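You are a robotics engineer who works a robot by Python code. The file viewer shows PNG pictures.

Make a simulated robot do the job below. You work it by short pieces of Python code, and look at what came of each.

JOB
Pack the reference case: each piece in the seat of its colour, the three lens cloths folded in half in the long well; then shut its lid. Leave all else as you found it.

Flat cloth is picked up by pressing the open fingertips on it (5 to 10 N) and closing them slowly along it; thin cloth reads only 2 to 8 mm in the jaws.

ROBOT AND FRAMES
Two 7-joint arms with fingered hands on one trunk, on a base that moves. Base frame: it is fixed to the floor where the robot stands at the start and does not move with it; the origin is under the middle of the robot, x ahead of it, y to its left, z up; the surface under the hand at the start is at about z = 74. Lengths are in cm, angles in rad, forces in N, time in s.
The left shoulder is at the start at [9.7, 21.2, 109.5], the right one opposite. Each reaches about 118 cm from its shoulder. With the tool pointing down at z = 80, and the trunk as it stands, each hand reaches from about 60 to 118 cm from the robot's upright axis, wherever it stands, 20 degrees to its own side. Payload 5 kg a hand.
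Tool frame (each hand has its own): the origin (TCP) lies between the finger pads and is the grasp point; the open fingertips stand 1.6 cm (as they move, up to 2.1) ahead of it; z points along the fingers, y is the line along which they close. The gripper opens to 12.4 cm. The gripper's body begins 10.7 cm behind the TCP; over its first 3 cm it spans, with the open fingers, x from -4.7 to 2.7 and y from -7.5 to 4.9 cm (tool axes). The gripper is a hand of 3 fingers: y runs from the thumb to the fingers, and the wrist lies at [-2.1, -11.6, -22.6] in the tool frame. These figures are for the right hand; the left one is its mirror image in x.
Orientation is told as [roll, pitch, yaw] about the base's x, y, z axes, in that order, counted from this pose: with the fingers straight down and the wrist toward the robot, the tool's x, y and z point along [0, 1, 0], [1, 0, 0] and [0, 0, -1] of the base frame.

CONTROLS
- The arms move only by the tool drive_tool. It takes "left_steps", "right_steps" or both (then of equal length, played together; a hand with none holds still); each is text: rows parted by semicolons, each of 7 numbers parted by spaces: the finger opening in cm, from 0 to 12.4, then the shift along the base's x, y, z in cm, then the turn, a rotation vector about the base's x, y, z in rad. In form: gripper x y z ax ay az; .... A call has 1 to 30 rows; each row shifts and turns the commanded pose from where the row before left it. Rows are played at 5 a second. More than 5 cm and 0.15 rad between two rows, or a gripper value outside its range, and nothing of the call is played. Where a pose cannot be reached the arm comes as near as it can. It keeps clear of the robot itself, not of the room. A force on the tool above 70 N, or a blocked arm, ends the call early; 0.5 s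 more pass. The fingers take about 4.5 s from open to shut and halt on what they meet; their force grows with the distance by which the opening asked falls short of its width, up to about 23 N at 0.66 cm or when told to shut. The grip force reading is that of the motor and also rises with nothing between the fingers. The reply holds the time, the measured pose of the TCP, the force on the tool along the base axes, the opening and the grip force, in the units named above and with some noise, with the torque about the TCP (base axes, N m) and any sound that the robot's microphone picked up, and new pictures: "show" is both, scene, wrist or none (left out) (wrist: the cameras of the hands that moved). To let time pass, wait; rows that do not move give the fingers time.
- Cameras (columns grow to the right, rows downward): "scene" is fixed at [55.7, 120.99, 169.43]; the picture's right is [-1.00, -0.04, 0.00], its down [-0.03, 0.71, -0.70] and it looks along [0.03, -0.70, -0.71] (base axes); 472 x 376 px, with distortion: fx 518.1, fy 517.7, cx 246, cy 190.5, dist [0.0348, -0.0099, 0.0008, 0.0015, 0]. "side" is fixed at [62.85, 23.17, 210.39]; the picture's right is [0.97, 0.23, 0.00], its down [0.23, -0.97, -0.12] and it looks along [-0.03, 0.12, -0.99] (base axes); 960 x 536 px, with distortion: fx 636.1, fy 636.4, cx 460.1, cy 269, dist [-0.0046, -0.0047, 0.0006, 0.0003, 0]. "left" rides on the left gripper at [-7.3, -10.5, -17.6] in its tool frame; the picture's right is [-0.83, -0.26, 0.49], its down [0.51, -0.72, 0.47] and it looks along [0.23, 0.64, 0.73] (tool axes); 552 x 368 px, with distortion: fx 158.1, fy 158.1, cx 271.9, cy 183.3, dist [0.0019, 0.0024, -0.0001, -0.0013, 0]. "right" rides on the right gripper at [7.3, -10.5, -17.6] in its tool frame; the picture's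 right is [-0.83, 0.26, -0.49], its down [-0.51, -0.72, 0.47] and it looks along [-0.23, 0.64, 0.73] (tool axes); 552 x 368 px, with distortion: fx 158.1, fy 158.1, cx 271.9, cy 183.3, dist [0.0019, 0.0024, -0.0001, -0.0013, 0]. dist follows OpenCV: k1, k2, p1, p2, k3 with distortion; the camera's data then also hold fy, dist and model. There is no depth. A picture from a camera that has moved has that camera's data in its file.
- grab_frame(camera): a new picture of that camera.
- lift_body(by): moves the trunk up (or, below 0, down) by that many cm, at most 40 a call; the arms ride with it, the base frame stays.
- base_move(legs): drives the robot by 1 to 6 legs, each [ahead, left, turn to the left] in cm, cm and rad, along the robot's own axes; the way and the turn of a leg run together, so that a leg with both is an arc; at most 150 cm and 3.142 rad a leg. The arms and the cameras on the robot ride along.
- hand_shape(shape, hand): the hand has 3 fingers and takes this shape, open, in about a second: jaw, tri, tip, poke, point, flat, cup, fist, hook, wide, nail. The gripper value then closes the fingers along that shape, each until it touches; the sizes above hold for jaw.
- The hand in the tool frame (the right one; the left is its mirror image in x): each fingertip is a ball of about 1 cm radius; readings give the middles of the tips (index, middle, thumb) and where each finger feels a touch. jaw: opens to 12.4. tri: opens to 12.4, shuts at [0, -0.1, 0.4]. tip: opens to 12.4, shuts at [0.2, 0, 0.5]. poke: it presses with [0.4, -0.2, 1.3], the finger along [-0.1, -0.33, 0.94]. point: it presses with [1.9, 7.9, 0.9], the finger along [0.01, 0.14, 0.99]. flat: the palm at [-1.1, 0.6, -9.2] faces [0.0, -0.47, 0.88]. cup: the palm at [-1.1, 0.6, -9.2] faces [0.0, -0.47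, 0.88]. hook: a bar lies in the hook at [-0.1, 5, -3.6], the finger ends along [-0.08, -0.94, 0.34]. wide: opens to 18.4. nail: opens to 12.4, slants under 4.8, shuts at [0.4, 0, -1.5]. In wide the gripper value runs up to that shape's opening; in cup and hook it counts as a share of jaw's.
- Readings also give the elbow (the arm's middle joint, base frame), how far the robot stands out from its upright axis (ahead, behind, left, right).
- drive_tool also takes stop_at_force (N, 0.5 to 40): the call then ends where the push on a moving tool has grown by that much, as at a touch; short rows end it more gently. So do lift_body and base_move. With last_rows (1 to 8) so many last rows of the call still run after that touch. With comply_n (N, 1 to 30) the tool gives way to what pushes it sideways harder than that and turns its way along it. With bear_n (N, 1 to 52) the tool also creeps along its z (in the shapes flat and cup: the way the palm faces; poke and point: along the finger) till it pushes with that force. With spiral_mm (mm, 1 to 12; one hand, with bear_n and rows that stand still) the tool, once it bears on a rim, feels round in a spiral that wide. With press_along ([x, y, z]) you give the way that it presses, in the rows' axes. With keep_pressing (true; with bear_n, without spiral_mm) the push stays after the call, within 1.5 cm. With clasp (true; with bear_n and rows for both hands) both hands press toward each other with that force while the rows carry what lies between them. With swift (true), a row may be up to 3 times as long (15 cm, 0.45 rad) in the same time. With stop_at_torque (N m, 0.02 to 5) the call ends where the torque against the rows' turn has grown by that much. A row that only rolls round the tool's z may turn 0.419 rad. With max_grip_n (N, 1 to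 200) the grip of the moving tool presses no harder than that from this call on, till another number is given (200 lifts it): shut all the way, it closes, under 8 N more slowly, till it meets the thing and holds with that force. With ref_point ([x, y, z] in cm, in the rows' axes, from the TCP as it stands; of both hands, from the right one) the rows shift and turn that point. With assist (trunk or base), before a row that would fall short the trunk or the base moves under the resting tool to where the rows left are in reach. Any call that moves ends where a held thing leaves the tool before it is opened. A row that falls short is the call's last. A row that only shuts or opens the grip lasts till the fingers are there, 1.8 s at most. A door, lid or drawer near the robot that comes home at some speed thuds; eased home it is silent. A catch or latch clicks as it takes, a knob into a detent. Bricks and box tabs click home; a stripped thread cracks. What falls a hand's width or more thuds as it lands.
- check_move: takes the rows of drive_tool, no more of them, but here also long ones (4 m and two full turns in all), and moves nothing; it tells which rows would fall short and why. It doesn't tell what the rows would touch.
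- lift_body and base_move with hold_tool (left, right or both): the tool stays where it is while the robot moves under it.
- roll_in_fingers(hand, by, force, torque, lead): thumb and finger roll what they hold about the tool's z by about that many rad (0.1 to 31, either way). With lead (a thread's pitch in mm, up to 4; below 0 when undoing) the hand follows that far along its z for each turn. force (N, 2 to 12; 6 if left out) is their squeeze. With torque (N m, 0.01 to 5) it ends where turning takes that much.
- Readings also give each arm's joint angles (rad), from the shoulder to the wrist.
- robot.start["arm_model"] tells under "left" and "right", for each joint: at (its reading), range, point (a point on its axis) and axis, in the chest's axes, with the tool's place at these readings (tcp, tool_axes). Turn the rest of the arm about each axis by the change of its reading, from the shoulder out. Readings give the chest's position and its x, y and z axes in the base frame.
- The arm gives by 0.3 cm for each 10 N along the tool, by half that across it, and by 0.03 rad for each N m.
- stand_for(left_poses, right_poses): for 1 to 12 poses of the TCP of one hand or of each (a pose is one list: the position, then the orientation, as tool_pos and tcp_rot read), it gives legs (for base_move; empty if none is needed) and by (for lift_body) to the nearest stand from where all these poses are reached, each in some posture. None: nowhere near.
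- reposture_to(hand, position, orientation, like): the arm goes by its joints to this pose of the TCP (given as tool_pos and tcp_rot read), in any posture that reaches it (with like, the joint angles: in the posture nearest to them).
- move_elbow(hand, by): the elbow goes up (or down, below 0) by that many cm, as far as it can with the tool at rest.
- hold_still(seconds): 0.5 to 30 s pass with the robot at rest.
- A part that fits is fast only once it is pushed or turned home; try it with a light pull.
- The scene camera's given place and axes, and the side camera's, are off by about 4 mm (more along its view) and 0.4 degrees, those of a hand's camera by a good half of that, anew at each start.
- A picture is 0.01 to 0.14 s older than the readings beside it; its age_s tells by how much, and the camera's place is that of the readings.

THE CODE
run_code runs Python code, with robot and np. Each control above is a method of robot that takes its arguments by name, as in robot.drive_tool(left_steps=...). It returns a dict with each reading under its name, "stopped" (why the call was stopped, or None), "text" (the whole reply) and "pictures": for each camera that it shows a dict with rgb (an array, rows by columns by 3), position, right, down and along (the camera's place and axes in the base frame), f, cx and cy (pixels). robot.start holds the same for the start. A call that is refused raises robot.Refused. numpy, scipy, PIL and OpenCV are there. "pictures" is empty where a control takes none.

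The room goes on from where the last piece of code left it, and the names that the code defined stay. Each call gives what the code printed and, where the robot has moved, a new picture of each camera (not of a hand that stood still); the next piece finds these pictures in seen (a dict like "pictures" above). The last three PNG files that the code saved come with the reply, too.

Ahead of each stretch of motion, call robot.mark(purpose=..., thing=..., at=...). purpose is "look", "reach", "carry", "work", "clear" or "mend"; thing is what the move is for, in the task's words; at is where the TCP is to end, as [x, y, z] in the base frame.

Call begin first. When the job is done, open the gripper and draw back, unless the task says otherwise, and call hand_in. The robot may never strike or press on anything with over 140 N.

Request:
begin()

```text
The code runs in /workdir/runs/start0.
clock: 0.0
left_tool_pos: [55.37, 57.97, 95.45]
left_tcp_rot: [-0.007, -0.005, -0.004]
left_contact_force: [0.0, 0.0, 0.0]
left_moment: [0.0, 0.0, 0.0]
left_opening: 12.36
left_grip_force: 0.0
left_shape: jaw
left_fingertips: [[-0.86, 7.13, 0.42], [1.57, 7.15, 0.52], [0.04, -7.18, 0.22]]
left_joint angles: [0.447, 1.121, 0.75, 2.089, 1.257, -1.609, 0.19]
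left_elbow: [8.99, 65.3, 90.7]
right_tool_pos: [65.13, 6.57, 96.72]
right_tcp_rot: [0.002, -0.007, 0.005]
right_contact_force: [0.0, 0.0, 0.0]
right_moment: [0.0, 0.0, 0.0]
right_opening: 12.38
right_grip_force: 0.1
right_shape: jaw
right_fingertips: [[0.89, 7.09, 0.4], [-1.72, 7.17, 0.54], [-0.06, -7.17, 0.23]]
right_joint angles: [2.293, 0.471, -1.449, 2.115, 1.077, -1.696, 1.578]
right_elbow: [53.72, -39.7, 114.4]
trunk travel left (down, up): [-28.4, 27.9]
robot x, y, heading: [-0.21, -0.04, -0.005]
stands out: [75.0, 30.0, 74.0, 47.0]
chest position: [8.09, 0.01, 110.7]
chest axes: [[0.812, -0.0001, -0.5837], [0.0001, 1.0, 0.0], [0.5837, -0.0001, 0.812]]
at 0 s; pictures: scene, right, left, side
```

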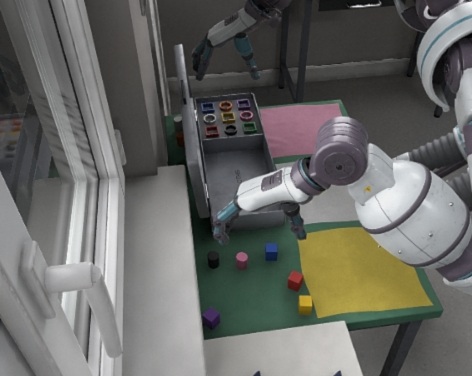

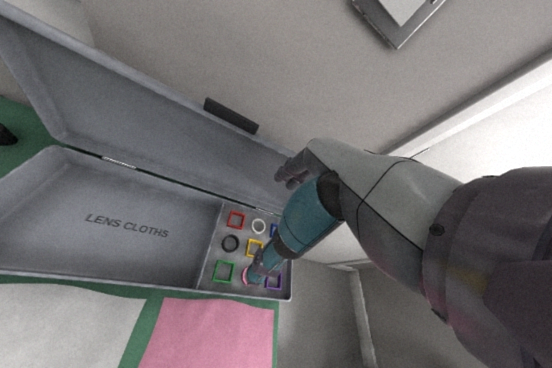

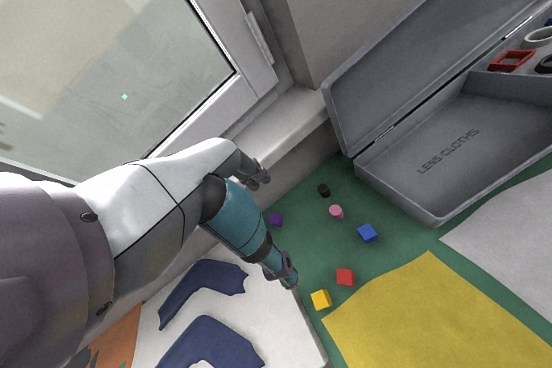

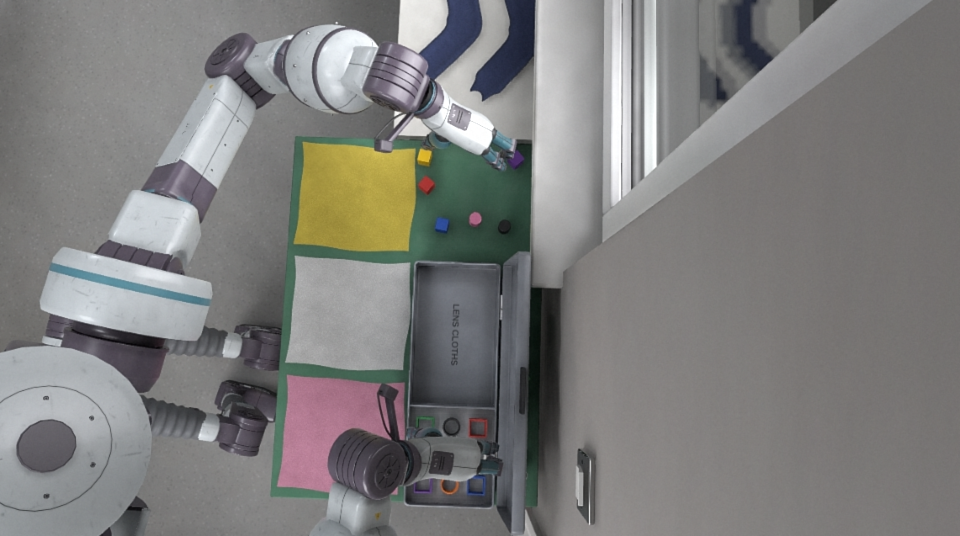

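```python
import numpy as np, cv2, os
from PIL import Image
print(os.getcwd())
print(robot.start.keys())
P0=robot.start['pictures']
for k,v in P0.items():
    print(k,{a:(b if a!='rgb' else b.shape) for a,b in v.items()})
    Image.fromarray(v['rgb']).save(f'start_{k}.png')
def crop(img,x0,y0,x1,y1,s,name,grid=0):
    c=cv2.resize(np.ascontiguousarray(img[y0:y1,x0:x1]),None,fx=s,fy=s,interpolation=cv2.INTER_CUBIC)
    if grid:
        for x in range((x0//grid+1)*grid,x1,grid):
            X=int((x-x0+0.5)*s); cv2.line(c,(X,0),(X,8),(255,255,0),1); cv2.putText(c,str(x),(X-12,20),cv2.FONT_HERSHEY_SIMPLEX,0.4,(255,255,0),1)
        for y in range((y0//grid+1)*grid,y1,grid):
            Y=int((y-y0+0.5)*s); cv2.line(c,(0,Y),(8,Y),(255,255,0),1); cv2.putText(c,str(y),(10,Y+4),cv2.FONT_HERSHEY_SIMPLEX,0.4,(255,255,0),1)
    Image.fromarray(c).save(name)
crop(P0['side']['rgb'],260,120,580,536,3,'a.png',20)
crop(P0['scene']['rgb'],140,30,472,376,3,'b.png',20)
crop(P0['right']['rgb'],0,0,552,368,2,'c.png',20)
print(robot.start['arm_model'])
```

```text
/workdir/runs/start0
dict_keys(['stopped', 'text', 'clock', 'left_tool_pos', 'left_tcp_rot', 'left_contact_force', 'left_moment', 'left_opening', 'left_grip_force', 'left_shape', 'left_fingertips', 'left_joint angles', 'left_elbow', 'right_tool_pos', 'right_tcp_rot', 'right_contact_force', 'right_moment', 'right_opening', 'right_grip_force', 'right_shape', 'right_fingertips', 'right_joint angles', 'right_elbow', 'trunk travel left (down, up)', 'robot x, y, heading', 'stands out', 'chest position', 'chest axes', 'pictures', 'arm_model'])
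scene {'position': array([ 55.7 , 120.99, 169.43]), 'right': array([-0.9992, -0.0388,  0.    ]), 'down': array([-0.0276,  0.7116, -0.7021]), 'along': array([ 0.0272, -0.7015, -0.7121]), 'f': 518.1, 'cx': 246.0, 'cy': 190.5, 'fy': 517.7, 'dist': array([ 0.0348, -0.0099,  0.0008,  0.0015,  0.    ]), 'model': 'radial', 'age_s': 0.027, 'rgb': (376, 472, 3)}
right {'position': array([ 54.59,  13.79, 114.19]), 'right': array([ 0.2614, -0.8296,  0.4935]), 'down': array([-0.7157, -0.5096, -0.4775]), 'along': array([ 0.6477, -0.2284, -0.7269]), 'f': 158.1, 'cx': 271.9, 'cy': 183.3, 'fy': 158.1, 'dist': array([ 0.0019,  0.0024, -0.0001, -0.0013,  0.    ]), 'model': 'radial', 'age_s': 0.046, 'rgb': (368, 552, 3)}
left {'position': array([ 44.78,  50.86, 113.14]), 'right': array([-0.2623, -0.8331, -0.487 ]), 'down': array([-0.7165,  0.5063, -0.4799]), 'along': array([ 0.6463,  0.2231, -0.7298]), 'f': 158.1, 'cx': 271.9, 'cy': 183.3, 'fy': 158.1, 'dist': array([ 0.0019,  0.0024, -0.0001, -0.0013,  0.    ]), 'model': 'radial', 'age_s': 0.02, 'rgb': (368, 552, 3)}
side {'position': array([ 62.85,  23.17, 210.39]), 'right': array([0.9737, 0.2277, 0.    ]), 'down': array([ 0.226 , -0.9667, -0.1204]), 'along': array([-0.0274,  0.1173, -0.9927]), 'f': 636.1, 'cx': 460.1, 'cy': 269.0, 'fy': 636.4, 'dist': array([-0.0046, -0.0047,  0.0006,  0.0003,  0.    ]), 'model': 'radial', 'age_s': 0.021, 'rgb': (536, 960, 3)}
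{'left': {'at': [0.44715, 1.12033, 0.75067, 2.08933, 1.25664, -1.60902, 0.19094], 'range': [[-1.15192, 2.96706], [-0.40143, 2.56563], [-2.56563, 2.56563], [0.03491, 2.51327], [-2.86234, 2.86234], [-2.00713, 2.00713], [-3.00197, 3.00197]], 'point': [[2.0, 12.79, 0.0], [2.0, 21.17, 0.0], [4.7, 34.09, -5.64], [12.42, 65.31, -15.66], [17.22, 65.98, -1.91], [24.69, 60.33, 26.62], [29.95, 60.28, 25.02]], 'axis': [[0.0, -1.0, 0.0], [0.9017, 0.0, 0.4325], [-0.1883, -0.9002, 0.3926], [0.8997, -0.3184, -0.2985], [-0.2486, 0.1882, -0.9502], [-0.0632, -0.982, -0.178], [-0.9563, 0.0086, 0.2922]], 'slides': [False, False, False, False, False, False, False], 'tcp': [47.3, 57.98, 15.2], 'tool_axes': [[0.0079, 1.0, -0.0036], [0.8089, -0.0043, 0.588], [0.5879, -0.0075, -0.8089]]}, 'right': {'at': [2.29319, 0.47089, -1.4481, 2.11551, 1.07704, -1.69629, 1.57848], 'range': [[-1.15192, 2.96706], [-0.40143, 2.56563], [-2.56563, 2.56563], [0.03491, 2.51327], [-2.86234, 2.86234], [-2.00713, 2.00713], [-3.00197, 3.00197]], 'point': [[2.0, -12.8, 0.0], [2.0, -21.17, 0.0], [11.6, -27.68, 8.46], [34.91, -39.7, 29.59], [35.65, -25.44, 32.51], [31.85, 4.34, 33.35], [37.11, 4.36, 31.75]], 'axis': [[0.0, -1.0, 0.0], [0.6612, 0.0, -0.7502], [0.6686, -0.4537, 0.5892], [-0.6978, -0.109, 0.7079], [-0.1267, 0.9916, 0.0278], [0.2901, 0.0102, 0.9569], [0.957, 0.0042, -0.2901]], 'slides': [False, False, False, False, False, False, False], 'tcp': [54.48, 6.57, 21.96], 'tool_axes': [[-0.0047, 1.0, -0.0012], [0.8076, 0.0045, 0.5897], [0.5897, 0.0018, -0.8076]]}}
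at 0 s; pictures: a.png, b.png, c.png
```

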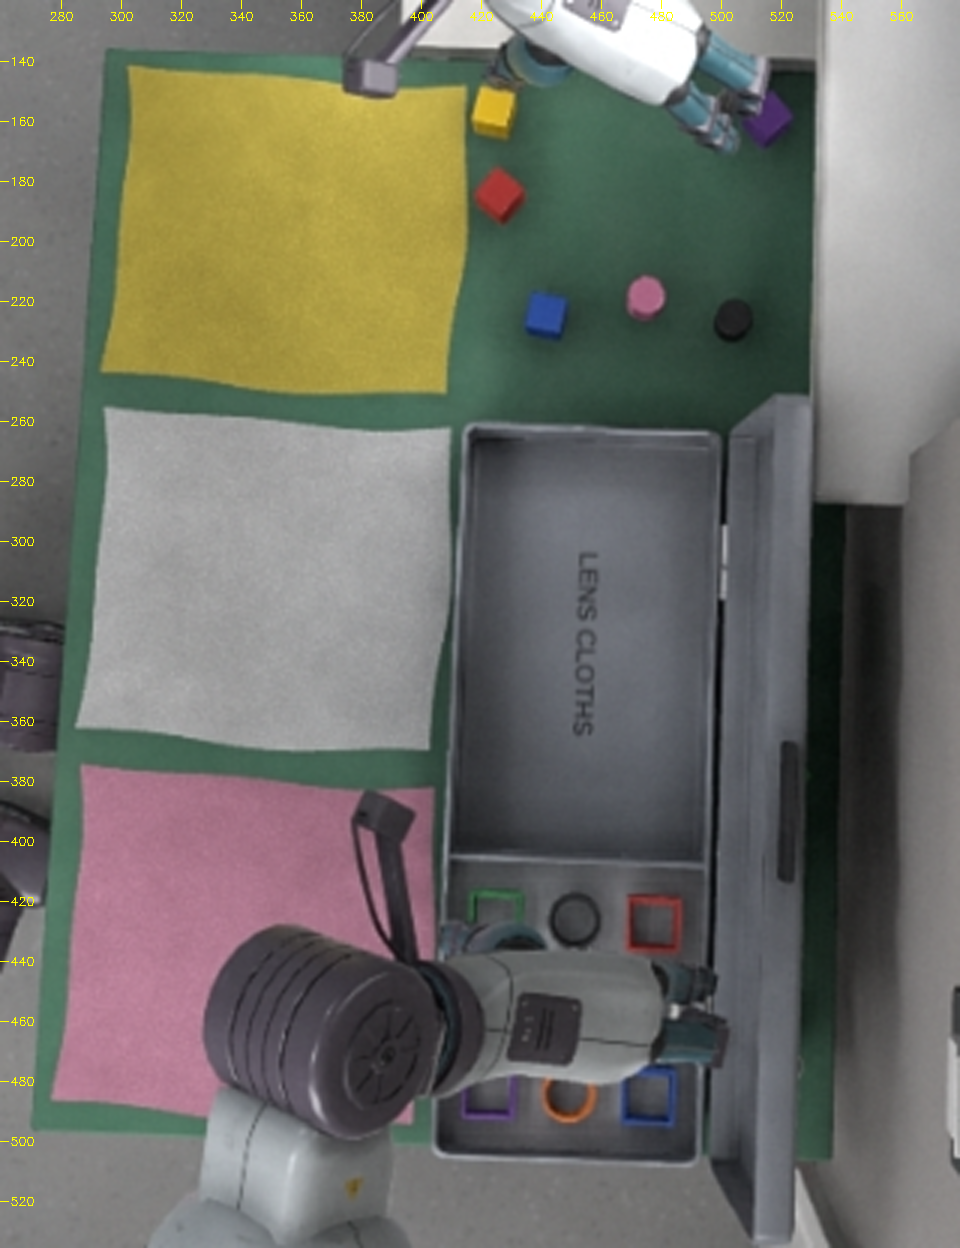

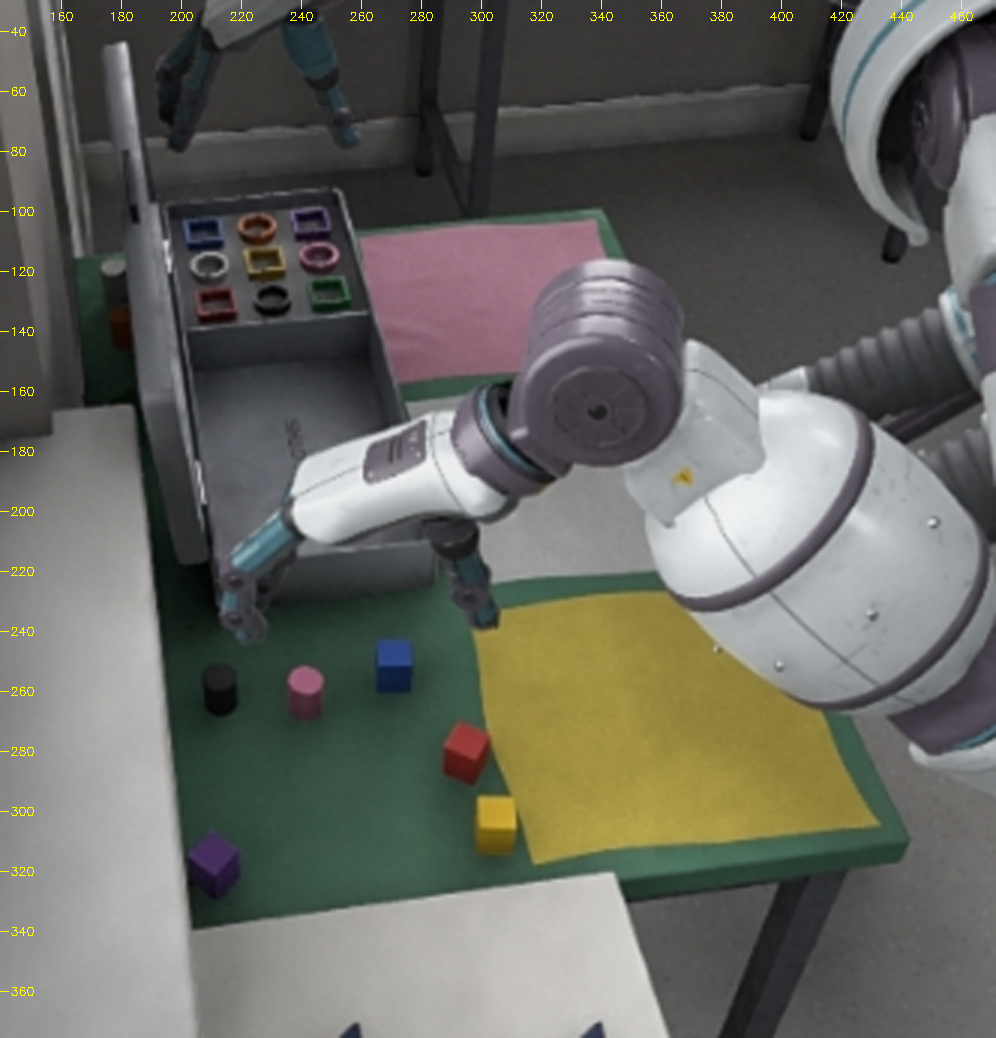

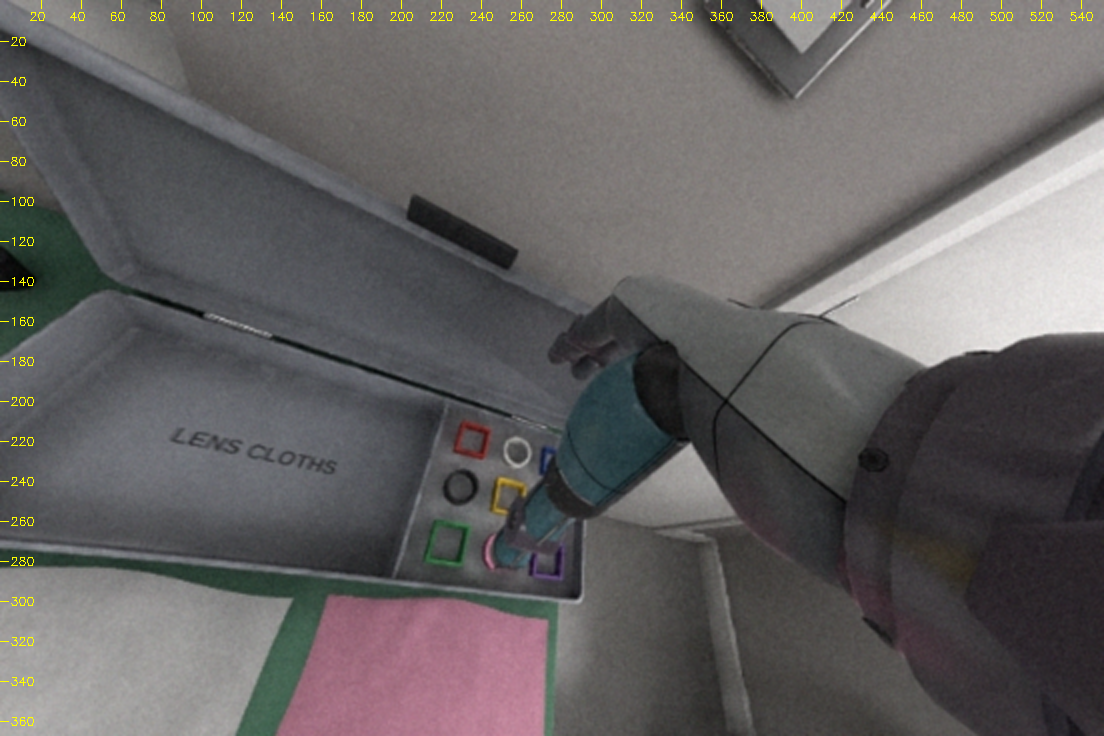

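```python
def ray(c,u,v):
    K=np.array([[c['f'],0,c['cx']],[0,c.get('fy',c['f']),c['cy']],[0,0,1]])
    p=cv2.undistortPoints(np.array([[[u,v]]],float),K,np.array(c['dist'],float))[0,0]
    d=p[0]*np.array(c['right'])+p[1]*np.array(c['down'])+np.array(c['along'])
    return np.array(c['position'],float),d/np.linalg.norm(d)
def onz(c,u,v,z):
    o,d=ray(c,u,v); return o+d*(z-o[2])/d[2]
def proj(c,P):
    P=np.atleast_2d(np.array(P,float))-c['position']
    X=P@c['right'];Y=P@c['down'];Z=P@c['along']
    x=X/Z;y=Y/Z;k1,k2,p1,p2,k3=c['dist'];r2=x*x+y*y
    rad=1+k1*r2+k2*r2**2+k3*r2**3
    xd=x*rad+2*p1*x*y+p2*(r2+2*x*x);yd=y*rad+p1*(r2+2*y*y)+2*p2*x*y
    return np.stack([c['f']*xd+c['cx'],c.get('fy',c['f'])*yd+c['cy']],1)
def tri(*obs):
    A=np.zeros((3,3));b=np.zeros(3);R=[]
    for c,u,v in obs:
        o,d=ray(c,u,v);M=np.eye(3)-np.outer(d,d);A+=M;b+=M@o;R.append((o,M))
    p=np.linalg.solve(A,b)
    return p.round(2),[round(float(np.linalg.norm(M@(p-o))),2) for o,M in R]
def avg(cam,n=8):
    L=[robot.grab_frame(camera=cam) for i in range(n)]
    L=[l['pictures'][cam] for l in L]
    c=dict(L[-1]); c['rgb']=np.mean([l['rgb'].astype(float) for l in L],0).round().astype(np.uint8); return c
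A0={k:avg(k) for k in ['scene','side','left','right']}
def gam(img,g=0.6): return (255*(img/255.)**g).astype(np.uint8)
crop(gam(A0['scene']['rgb']),150,35,290,185,7,'a.png',10)
crop(gam(A0['side']['rgb']),400,380,580,536,6,'b.png',10)
crop(gam(A0['left']['rgb']),250,0,552,340,3,'c.png',20)
print(robot.grab_frame(camera='side').keys())
```

```text
dict_keys(['stopped', 'text', 'taken', 'pictures'])
at 0 s; pictures: a.png, b.png, c.png
```

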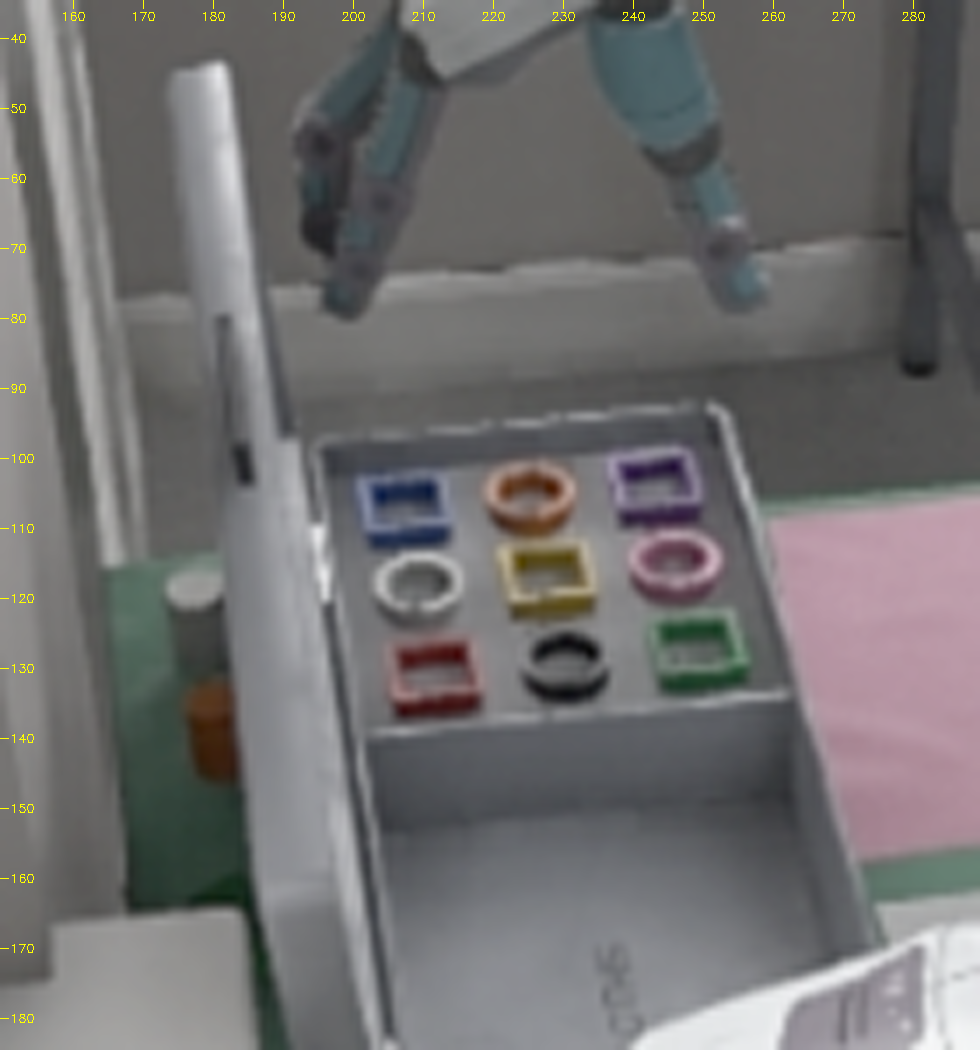

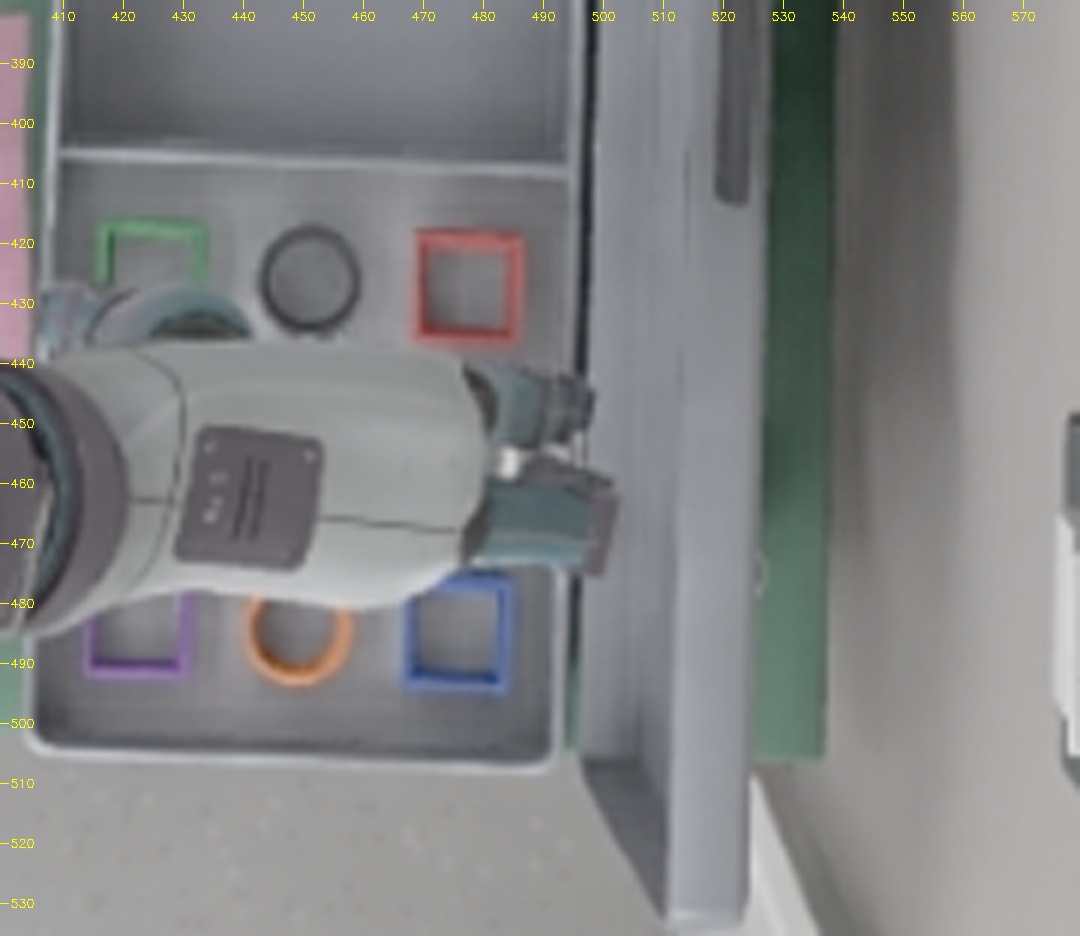

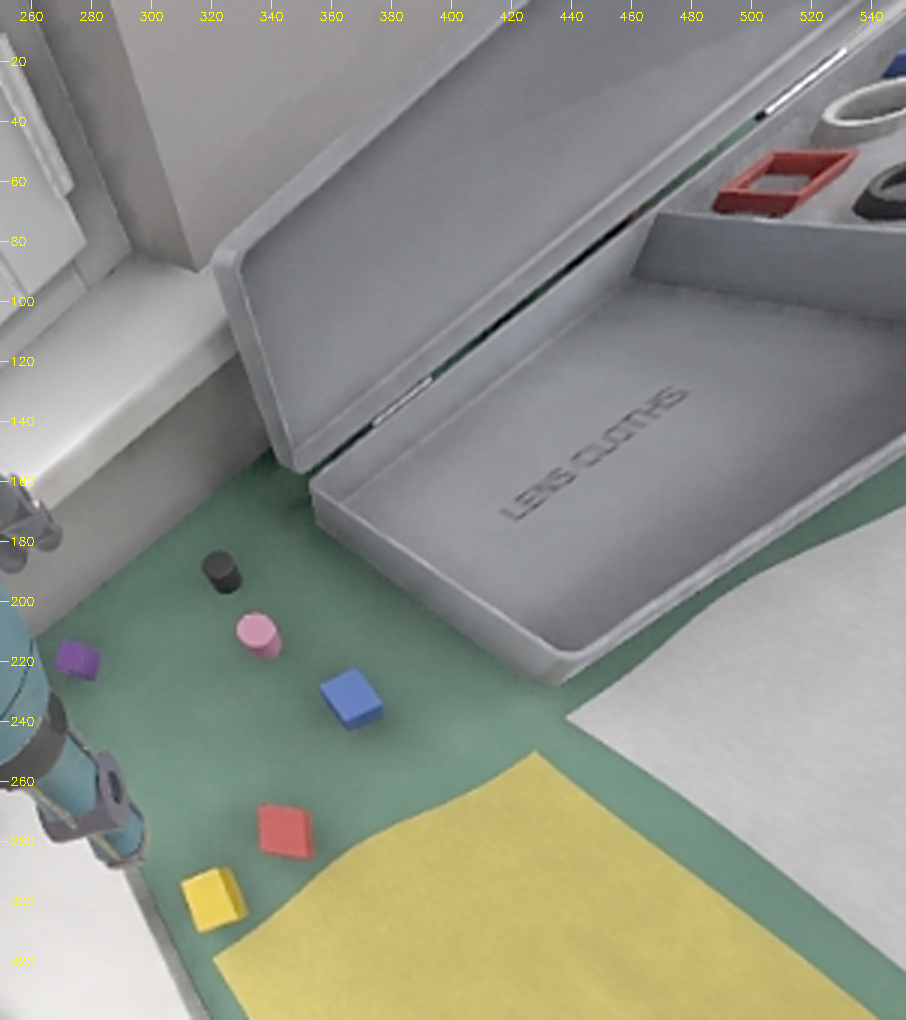

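```python
S,C,Lc,Rc=A0['side'],A0['scene'],A0['left'],A0['right']
def s3(x,y): return (260+x/3-0.5+0.17,120+y/3-0.5+0.17)
def c3(x,y): return (140+x/3-0.33,30+y/3-0.33)
def l3(x,y): return (250+x/3-0.33,y/3-0.33)
print('ycloth corner', tri((S,*s3(467,87)),(C,*c3(534,863)),(Lc,*l3(213,958))))
print('ycloth corner2', tri((S,*s3(128,66)),(C,*c3(880,824))))
print('ycloth corner3', tri((S,*s3(447,392)),(Lc,*l3(535,751))))
print('table corner', tri((S,*s3(106,48)),(C,*c3(907,842))))
print('table corner', tri((S,*s3(32,1129)),(C,*c3(602,209))))
print('table corner', tri((S,*s3(832,1158)),(C,*c3(78,256))))
print('pink top', tri((S,*s3(646,296)),(C,*c3(305,680)),(Lc,*l3(255,630))))
print('black top', tri((S,*s3(734,318)),(C,*c3(220,676)),(Lc,*l3(218,564))))
print('blue top', tri((S,*s3(546,313)),(C,*c3(394,654)),(Lc,*l3(348,691))))
def s6(x,y): return (400+x/6-0.42,380+y/6-0.42)
def c7(x,y): return (150+x/7-0.43,35+y/7-0.43)
print('red seat', tri((S,*s6(470,286)),(C,*c7(433,670))))
print('black seat', tri((S,*s6(310,279)),(C,*c7(565,656))))
print('blue seat', tri((S,*s6(457,633)),(C,*c7(403,503))))
print('orange seat', tri((S,*s6(298,631)),(C,*c7(529,491))))
print('case corner far right', tri((S,*s6(556,768)),(C,*c7(318,443))))
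print('case corner near right', tri((S,*s6(30,745)),(C,*c7(720,403))))
print('divider far', tri((S,*s6(575,172)),(C,*c7(365,735))))
print('divider near', tri((S,*s6(55,153)),(C,*c7(790,695))))
print('lid top right', tri((S,*s6(672,915)),(C,*c7(225,63))),tri((S,*s6(745,915)),(C,*c7(168,75))))
print('case corner near left', tri((S,*s3(467,427)),(Lc,*l3(565,660))))
print('case corner far left', tri((S,*s3(720,435)),(Lc,*l3(312,484))))
print('lid top left', tri((S,*s3(778,397)),(Lc,*l3(236,258))))
print('sill corner', tri((S,*s3(817,503)),(C,*c7(243,908))))
print('sill corner wall', tri((S,*s3(908,505)),(C,*c7(52,927))))
for n,p in [('white',(195,590)),('orange',(213,700))]:
    print(n,onz(C,*c7(*p),77))
```

```text
ycloth corner (array([43.19, 63.17, 73.61]), [0.12, 0.2, 0.13])
ycloth corner2 (array([18.49, 59.06, 73.76]), [0.01, 0.01])
ycloth corner3 (array([47.26, 40.52, 75.  ]), [0.17, 0.17])
table corner (array([16.57, 60.12, 73.3 ]), [0.16, 0.16])
table corner (array([ 31.17, -16.2 ,  72.53]), [0.05, 0.05])
table corner (array([85.51, -5.28, 73.11]), [0.41, 0.41])
pink top (array([59.76, 50.21, 76.88]), [0.07, 0.33, 0.34])
black top (array([66.18, 50.03, 77.01]), [0.11, 0.47, 0.49])
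blue top (array([53.17, 47.35, 76.75]), [0.13, 0.37, 0.46])
red seat (array([69.9 ,  8.09, 78.37]), [0.18, 0.18])
black seat (array([64.64,  7.1 , 78.45]), [0.12, 0.12])
blue seat (array([72.08, -3.09, 78.27]), [0.13, 0.13])
orange seat (array([66.87, -4.26, 78.17]), [0.14, 0.14])
case corner far right (array([76.11, -6.47, 78.81]), [0.25, 0.25])
case corner near right (array([59.  , -9.66, 79.07]), [0.16, 0.16])
divider far (array([72.33, 12.6 , 78.7 ]), [0.35, 0.35])
divider near (array([55.43,  9.21, 78.46]), [0.06, 0.06])
lid top right (array([78.33, -5.53, 97.15]), [0.25, 0.25]) (array([80.47, -5.13, 96.81]), [0.19, 0.19])
case corner near left (array([49.87, 37.84, 80.19]), [0.06, 0.06])
case corner far left (array([66.85, 41.04, 80.4 ]), [0.26, 0.26])
lid top left (array([69.18, 41.58, 98.32]), [0.21, 0.21])
sill corner (array([73.06, 36.84, 91.75]), [0.41, 0.41])
sill corner wall (array([78.77, 38.02, 91.82]), [0.24, 0.24])
white [80.2340786   1.53301742 77.        ]
orange [78.57427698  8.63524654 77.        ]
at 0 s; pictures: none, as the robot has not moved
```

```python
A0={k:avg(k,24) for k in ['scene','side','left','right']}
S,C,Lc,Rc=A0['side'],A0['scene'],A0['left'],A0['right']
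def boost(img,g=0.5,k=1.3): return np.clip(255*k*(img/255.)**g,0,255).astype(np.uint8)
crop(boost(C['rgb']),160,105,215,245,8,'a.png',10)
crop(boost(Lc['rgb']),340,10,540,170,6,'b.png',10)
crop(boost(Rc['rgb'],0.6,1.2),30,80,310,240,4,'c.png',10)
```

```text
at 0 s; pictures: a.png, b.png, c.png
```

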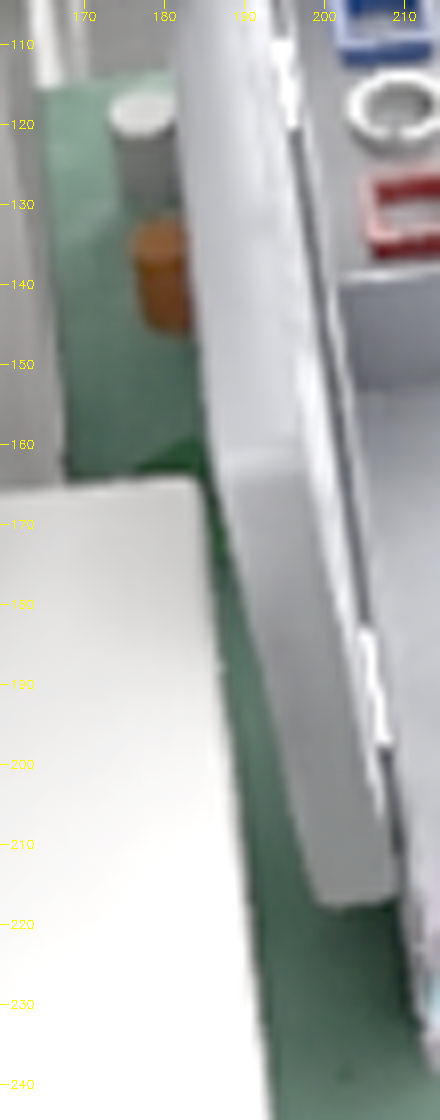

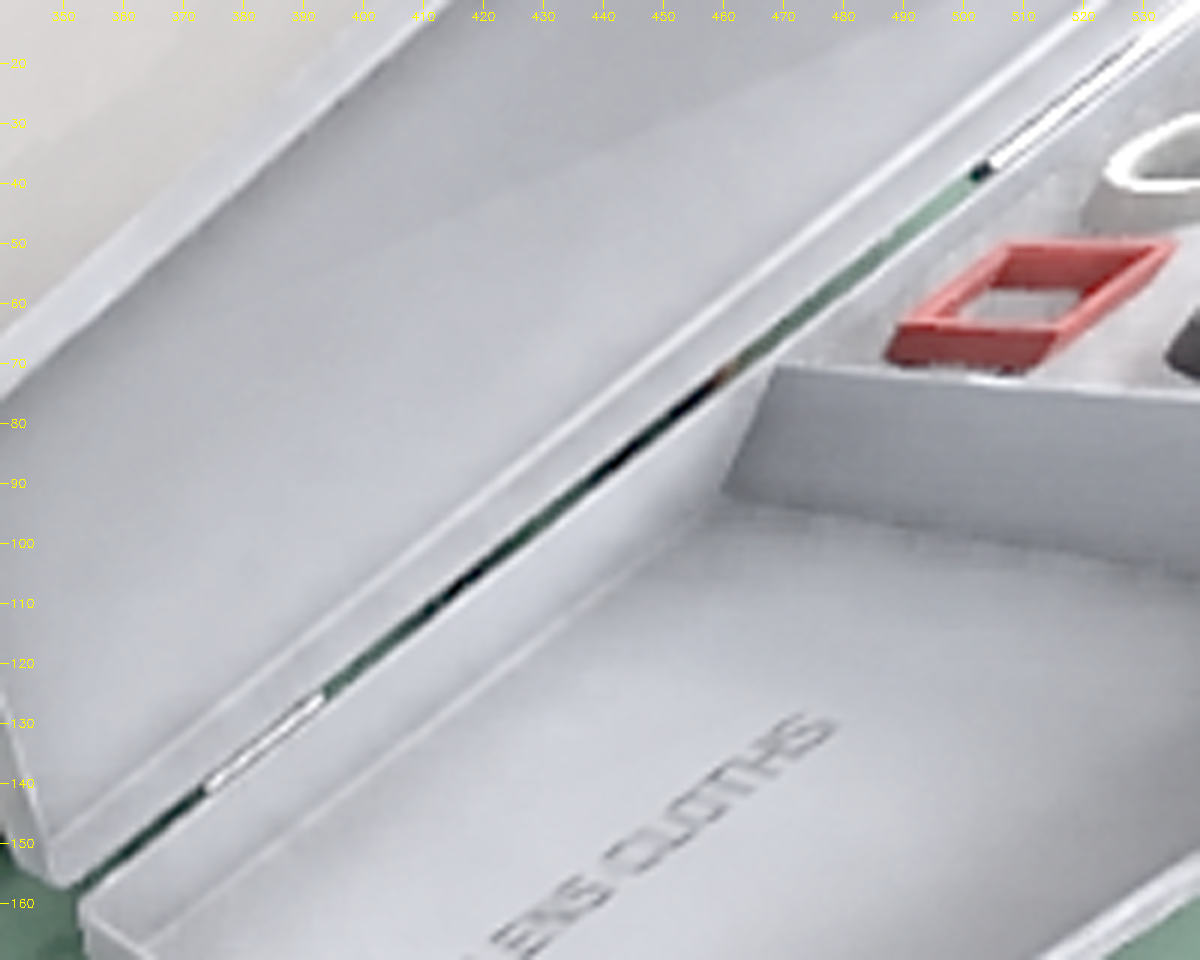

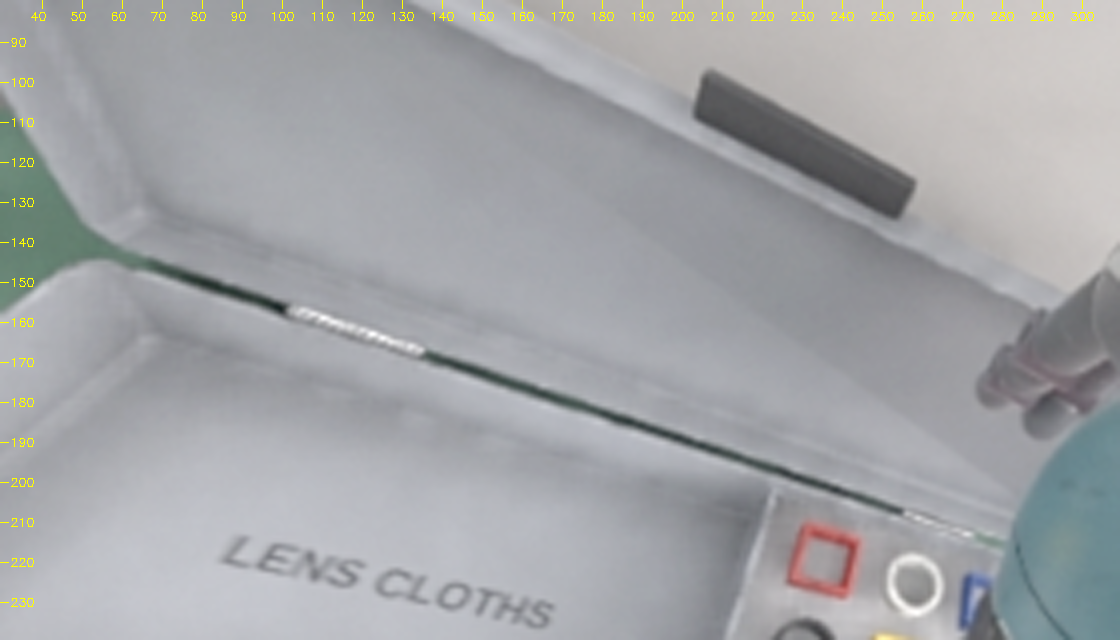

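```python
crop(boost(S['rgb'],0.7,1.1),385,125,545,275,7,'a.png',10)
crop(boost(C['rgb'],0.7,1.1),190,215,360,376,7,'b.png',10)
crop(boost(Lc['rgb'],0.8,1.05),255,150,450,368,5,'c.png',10)
```

```text
at 0 s; pictures: a.png, b.png, c.png
```

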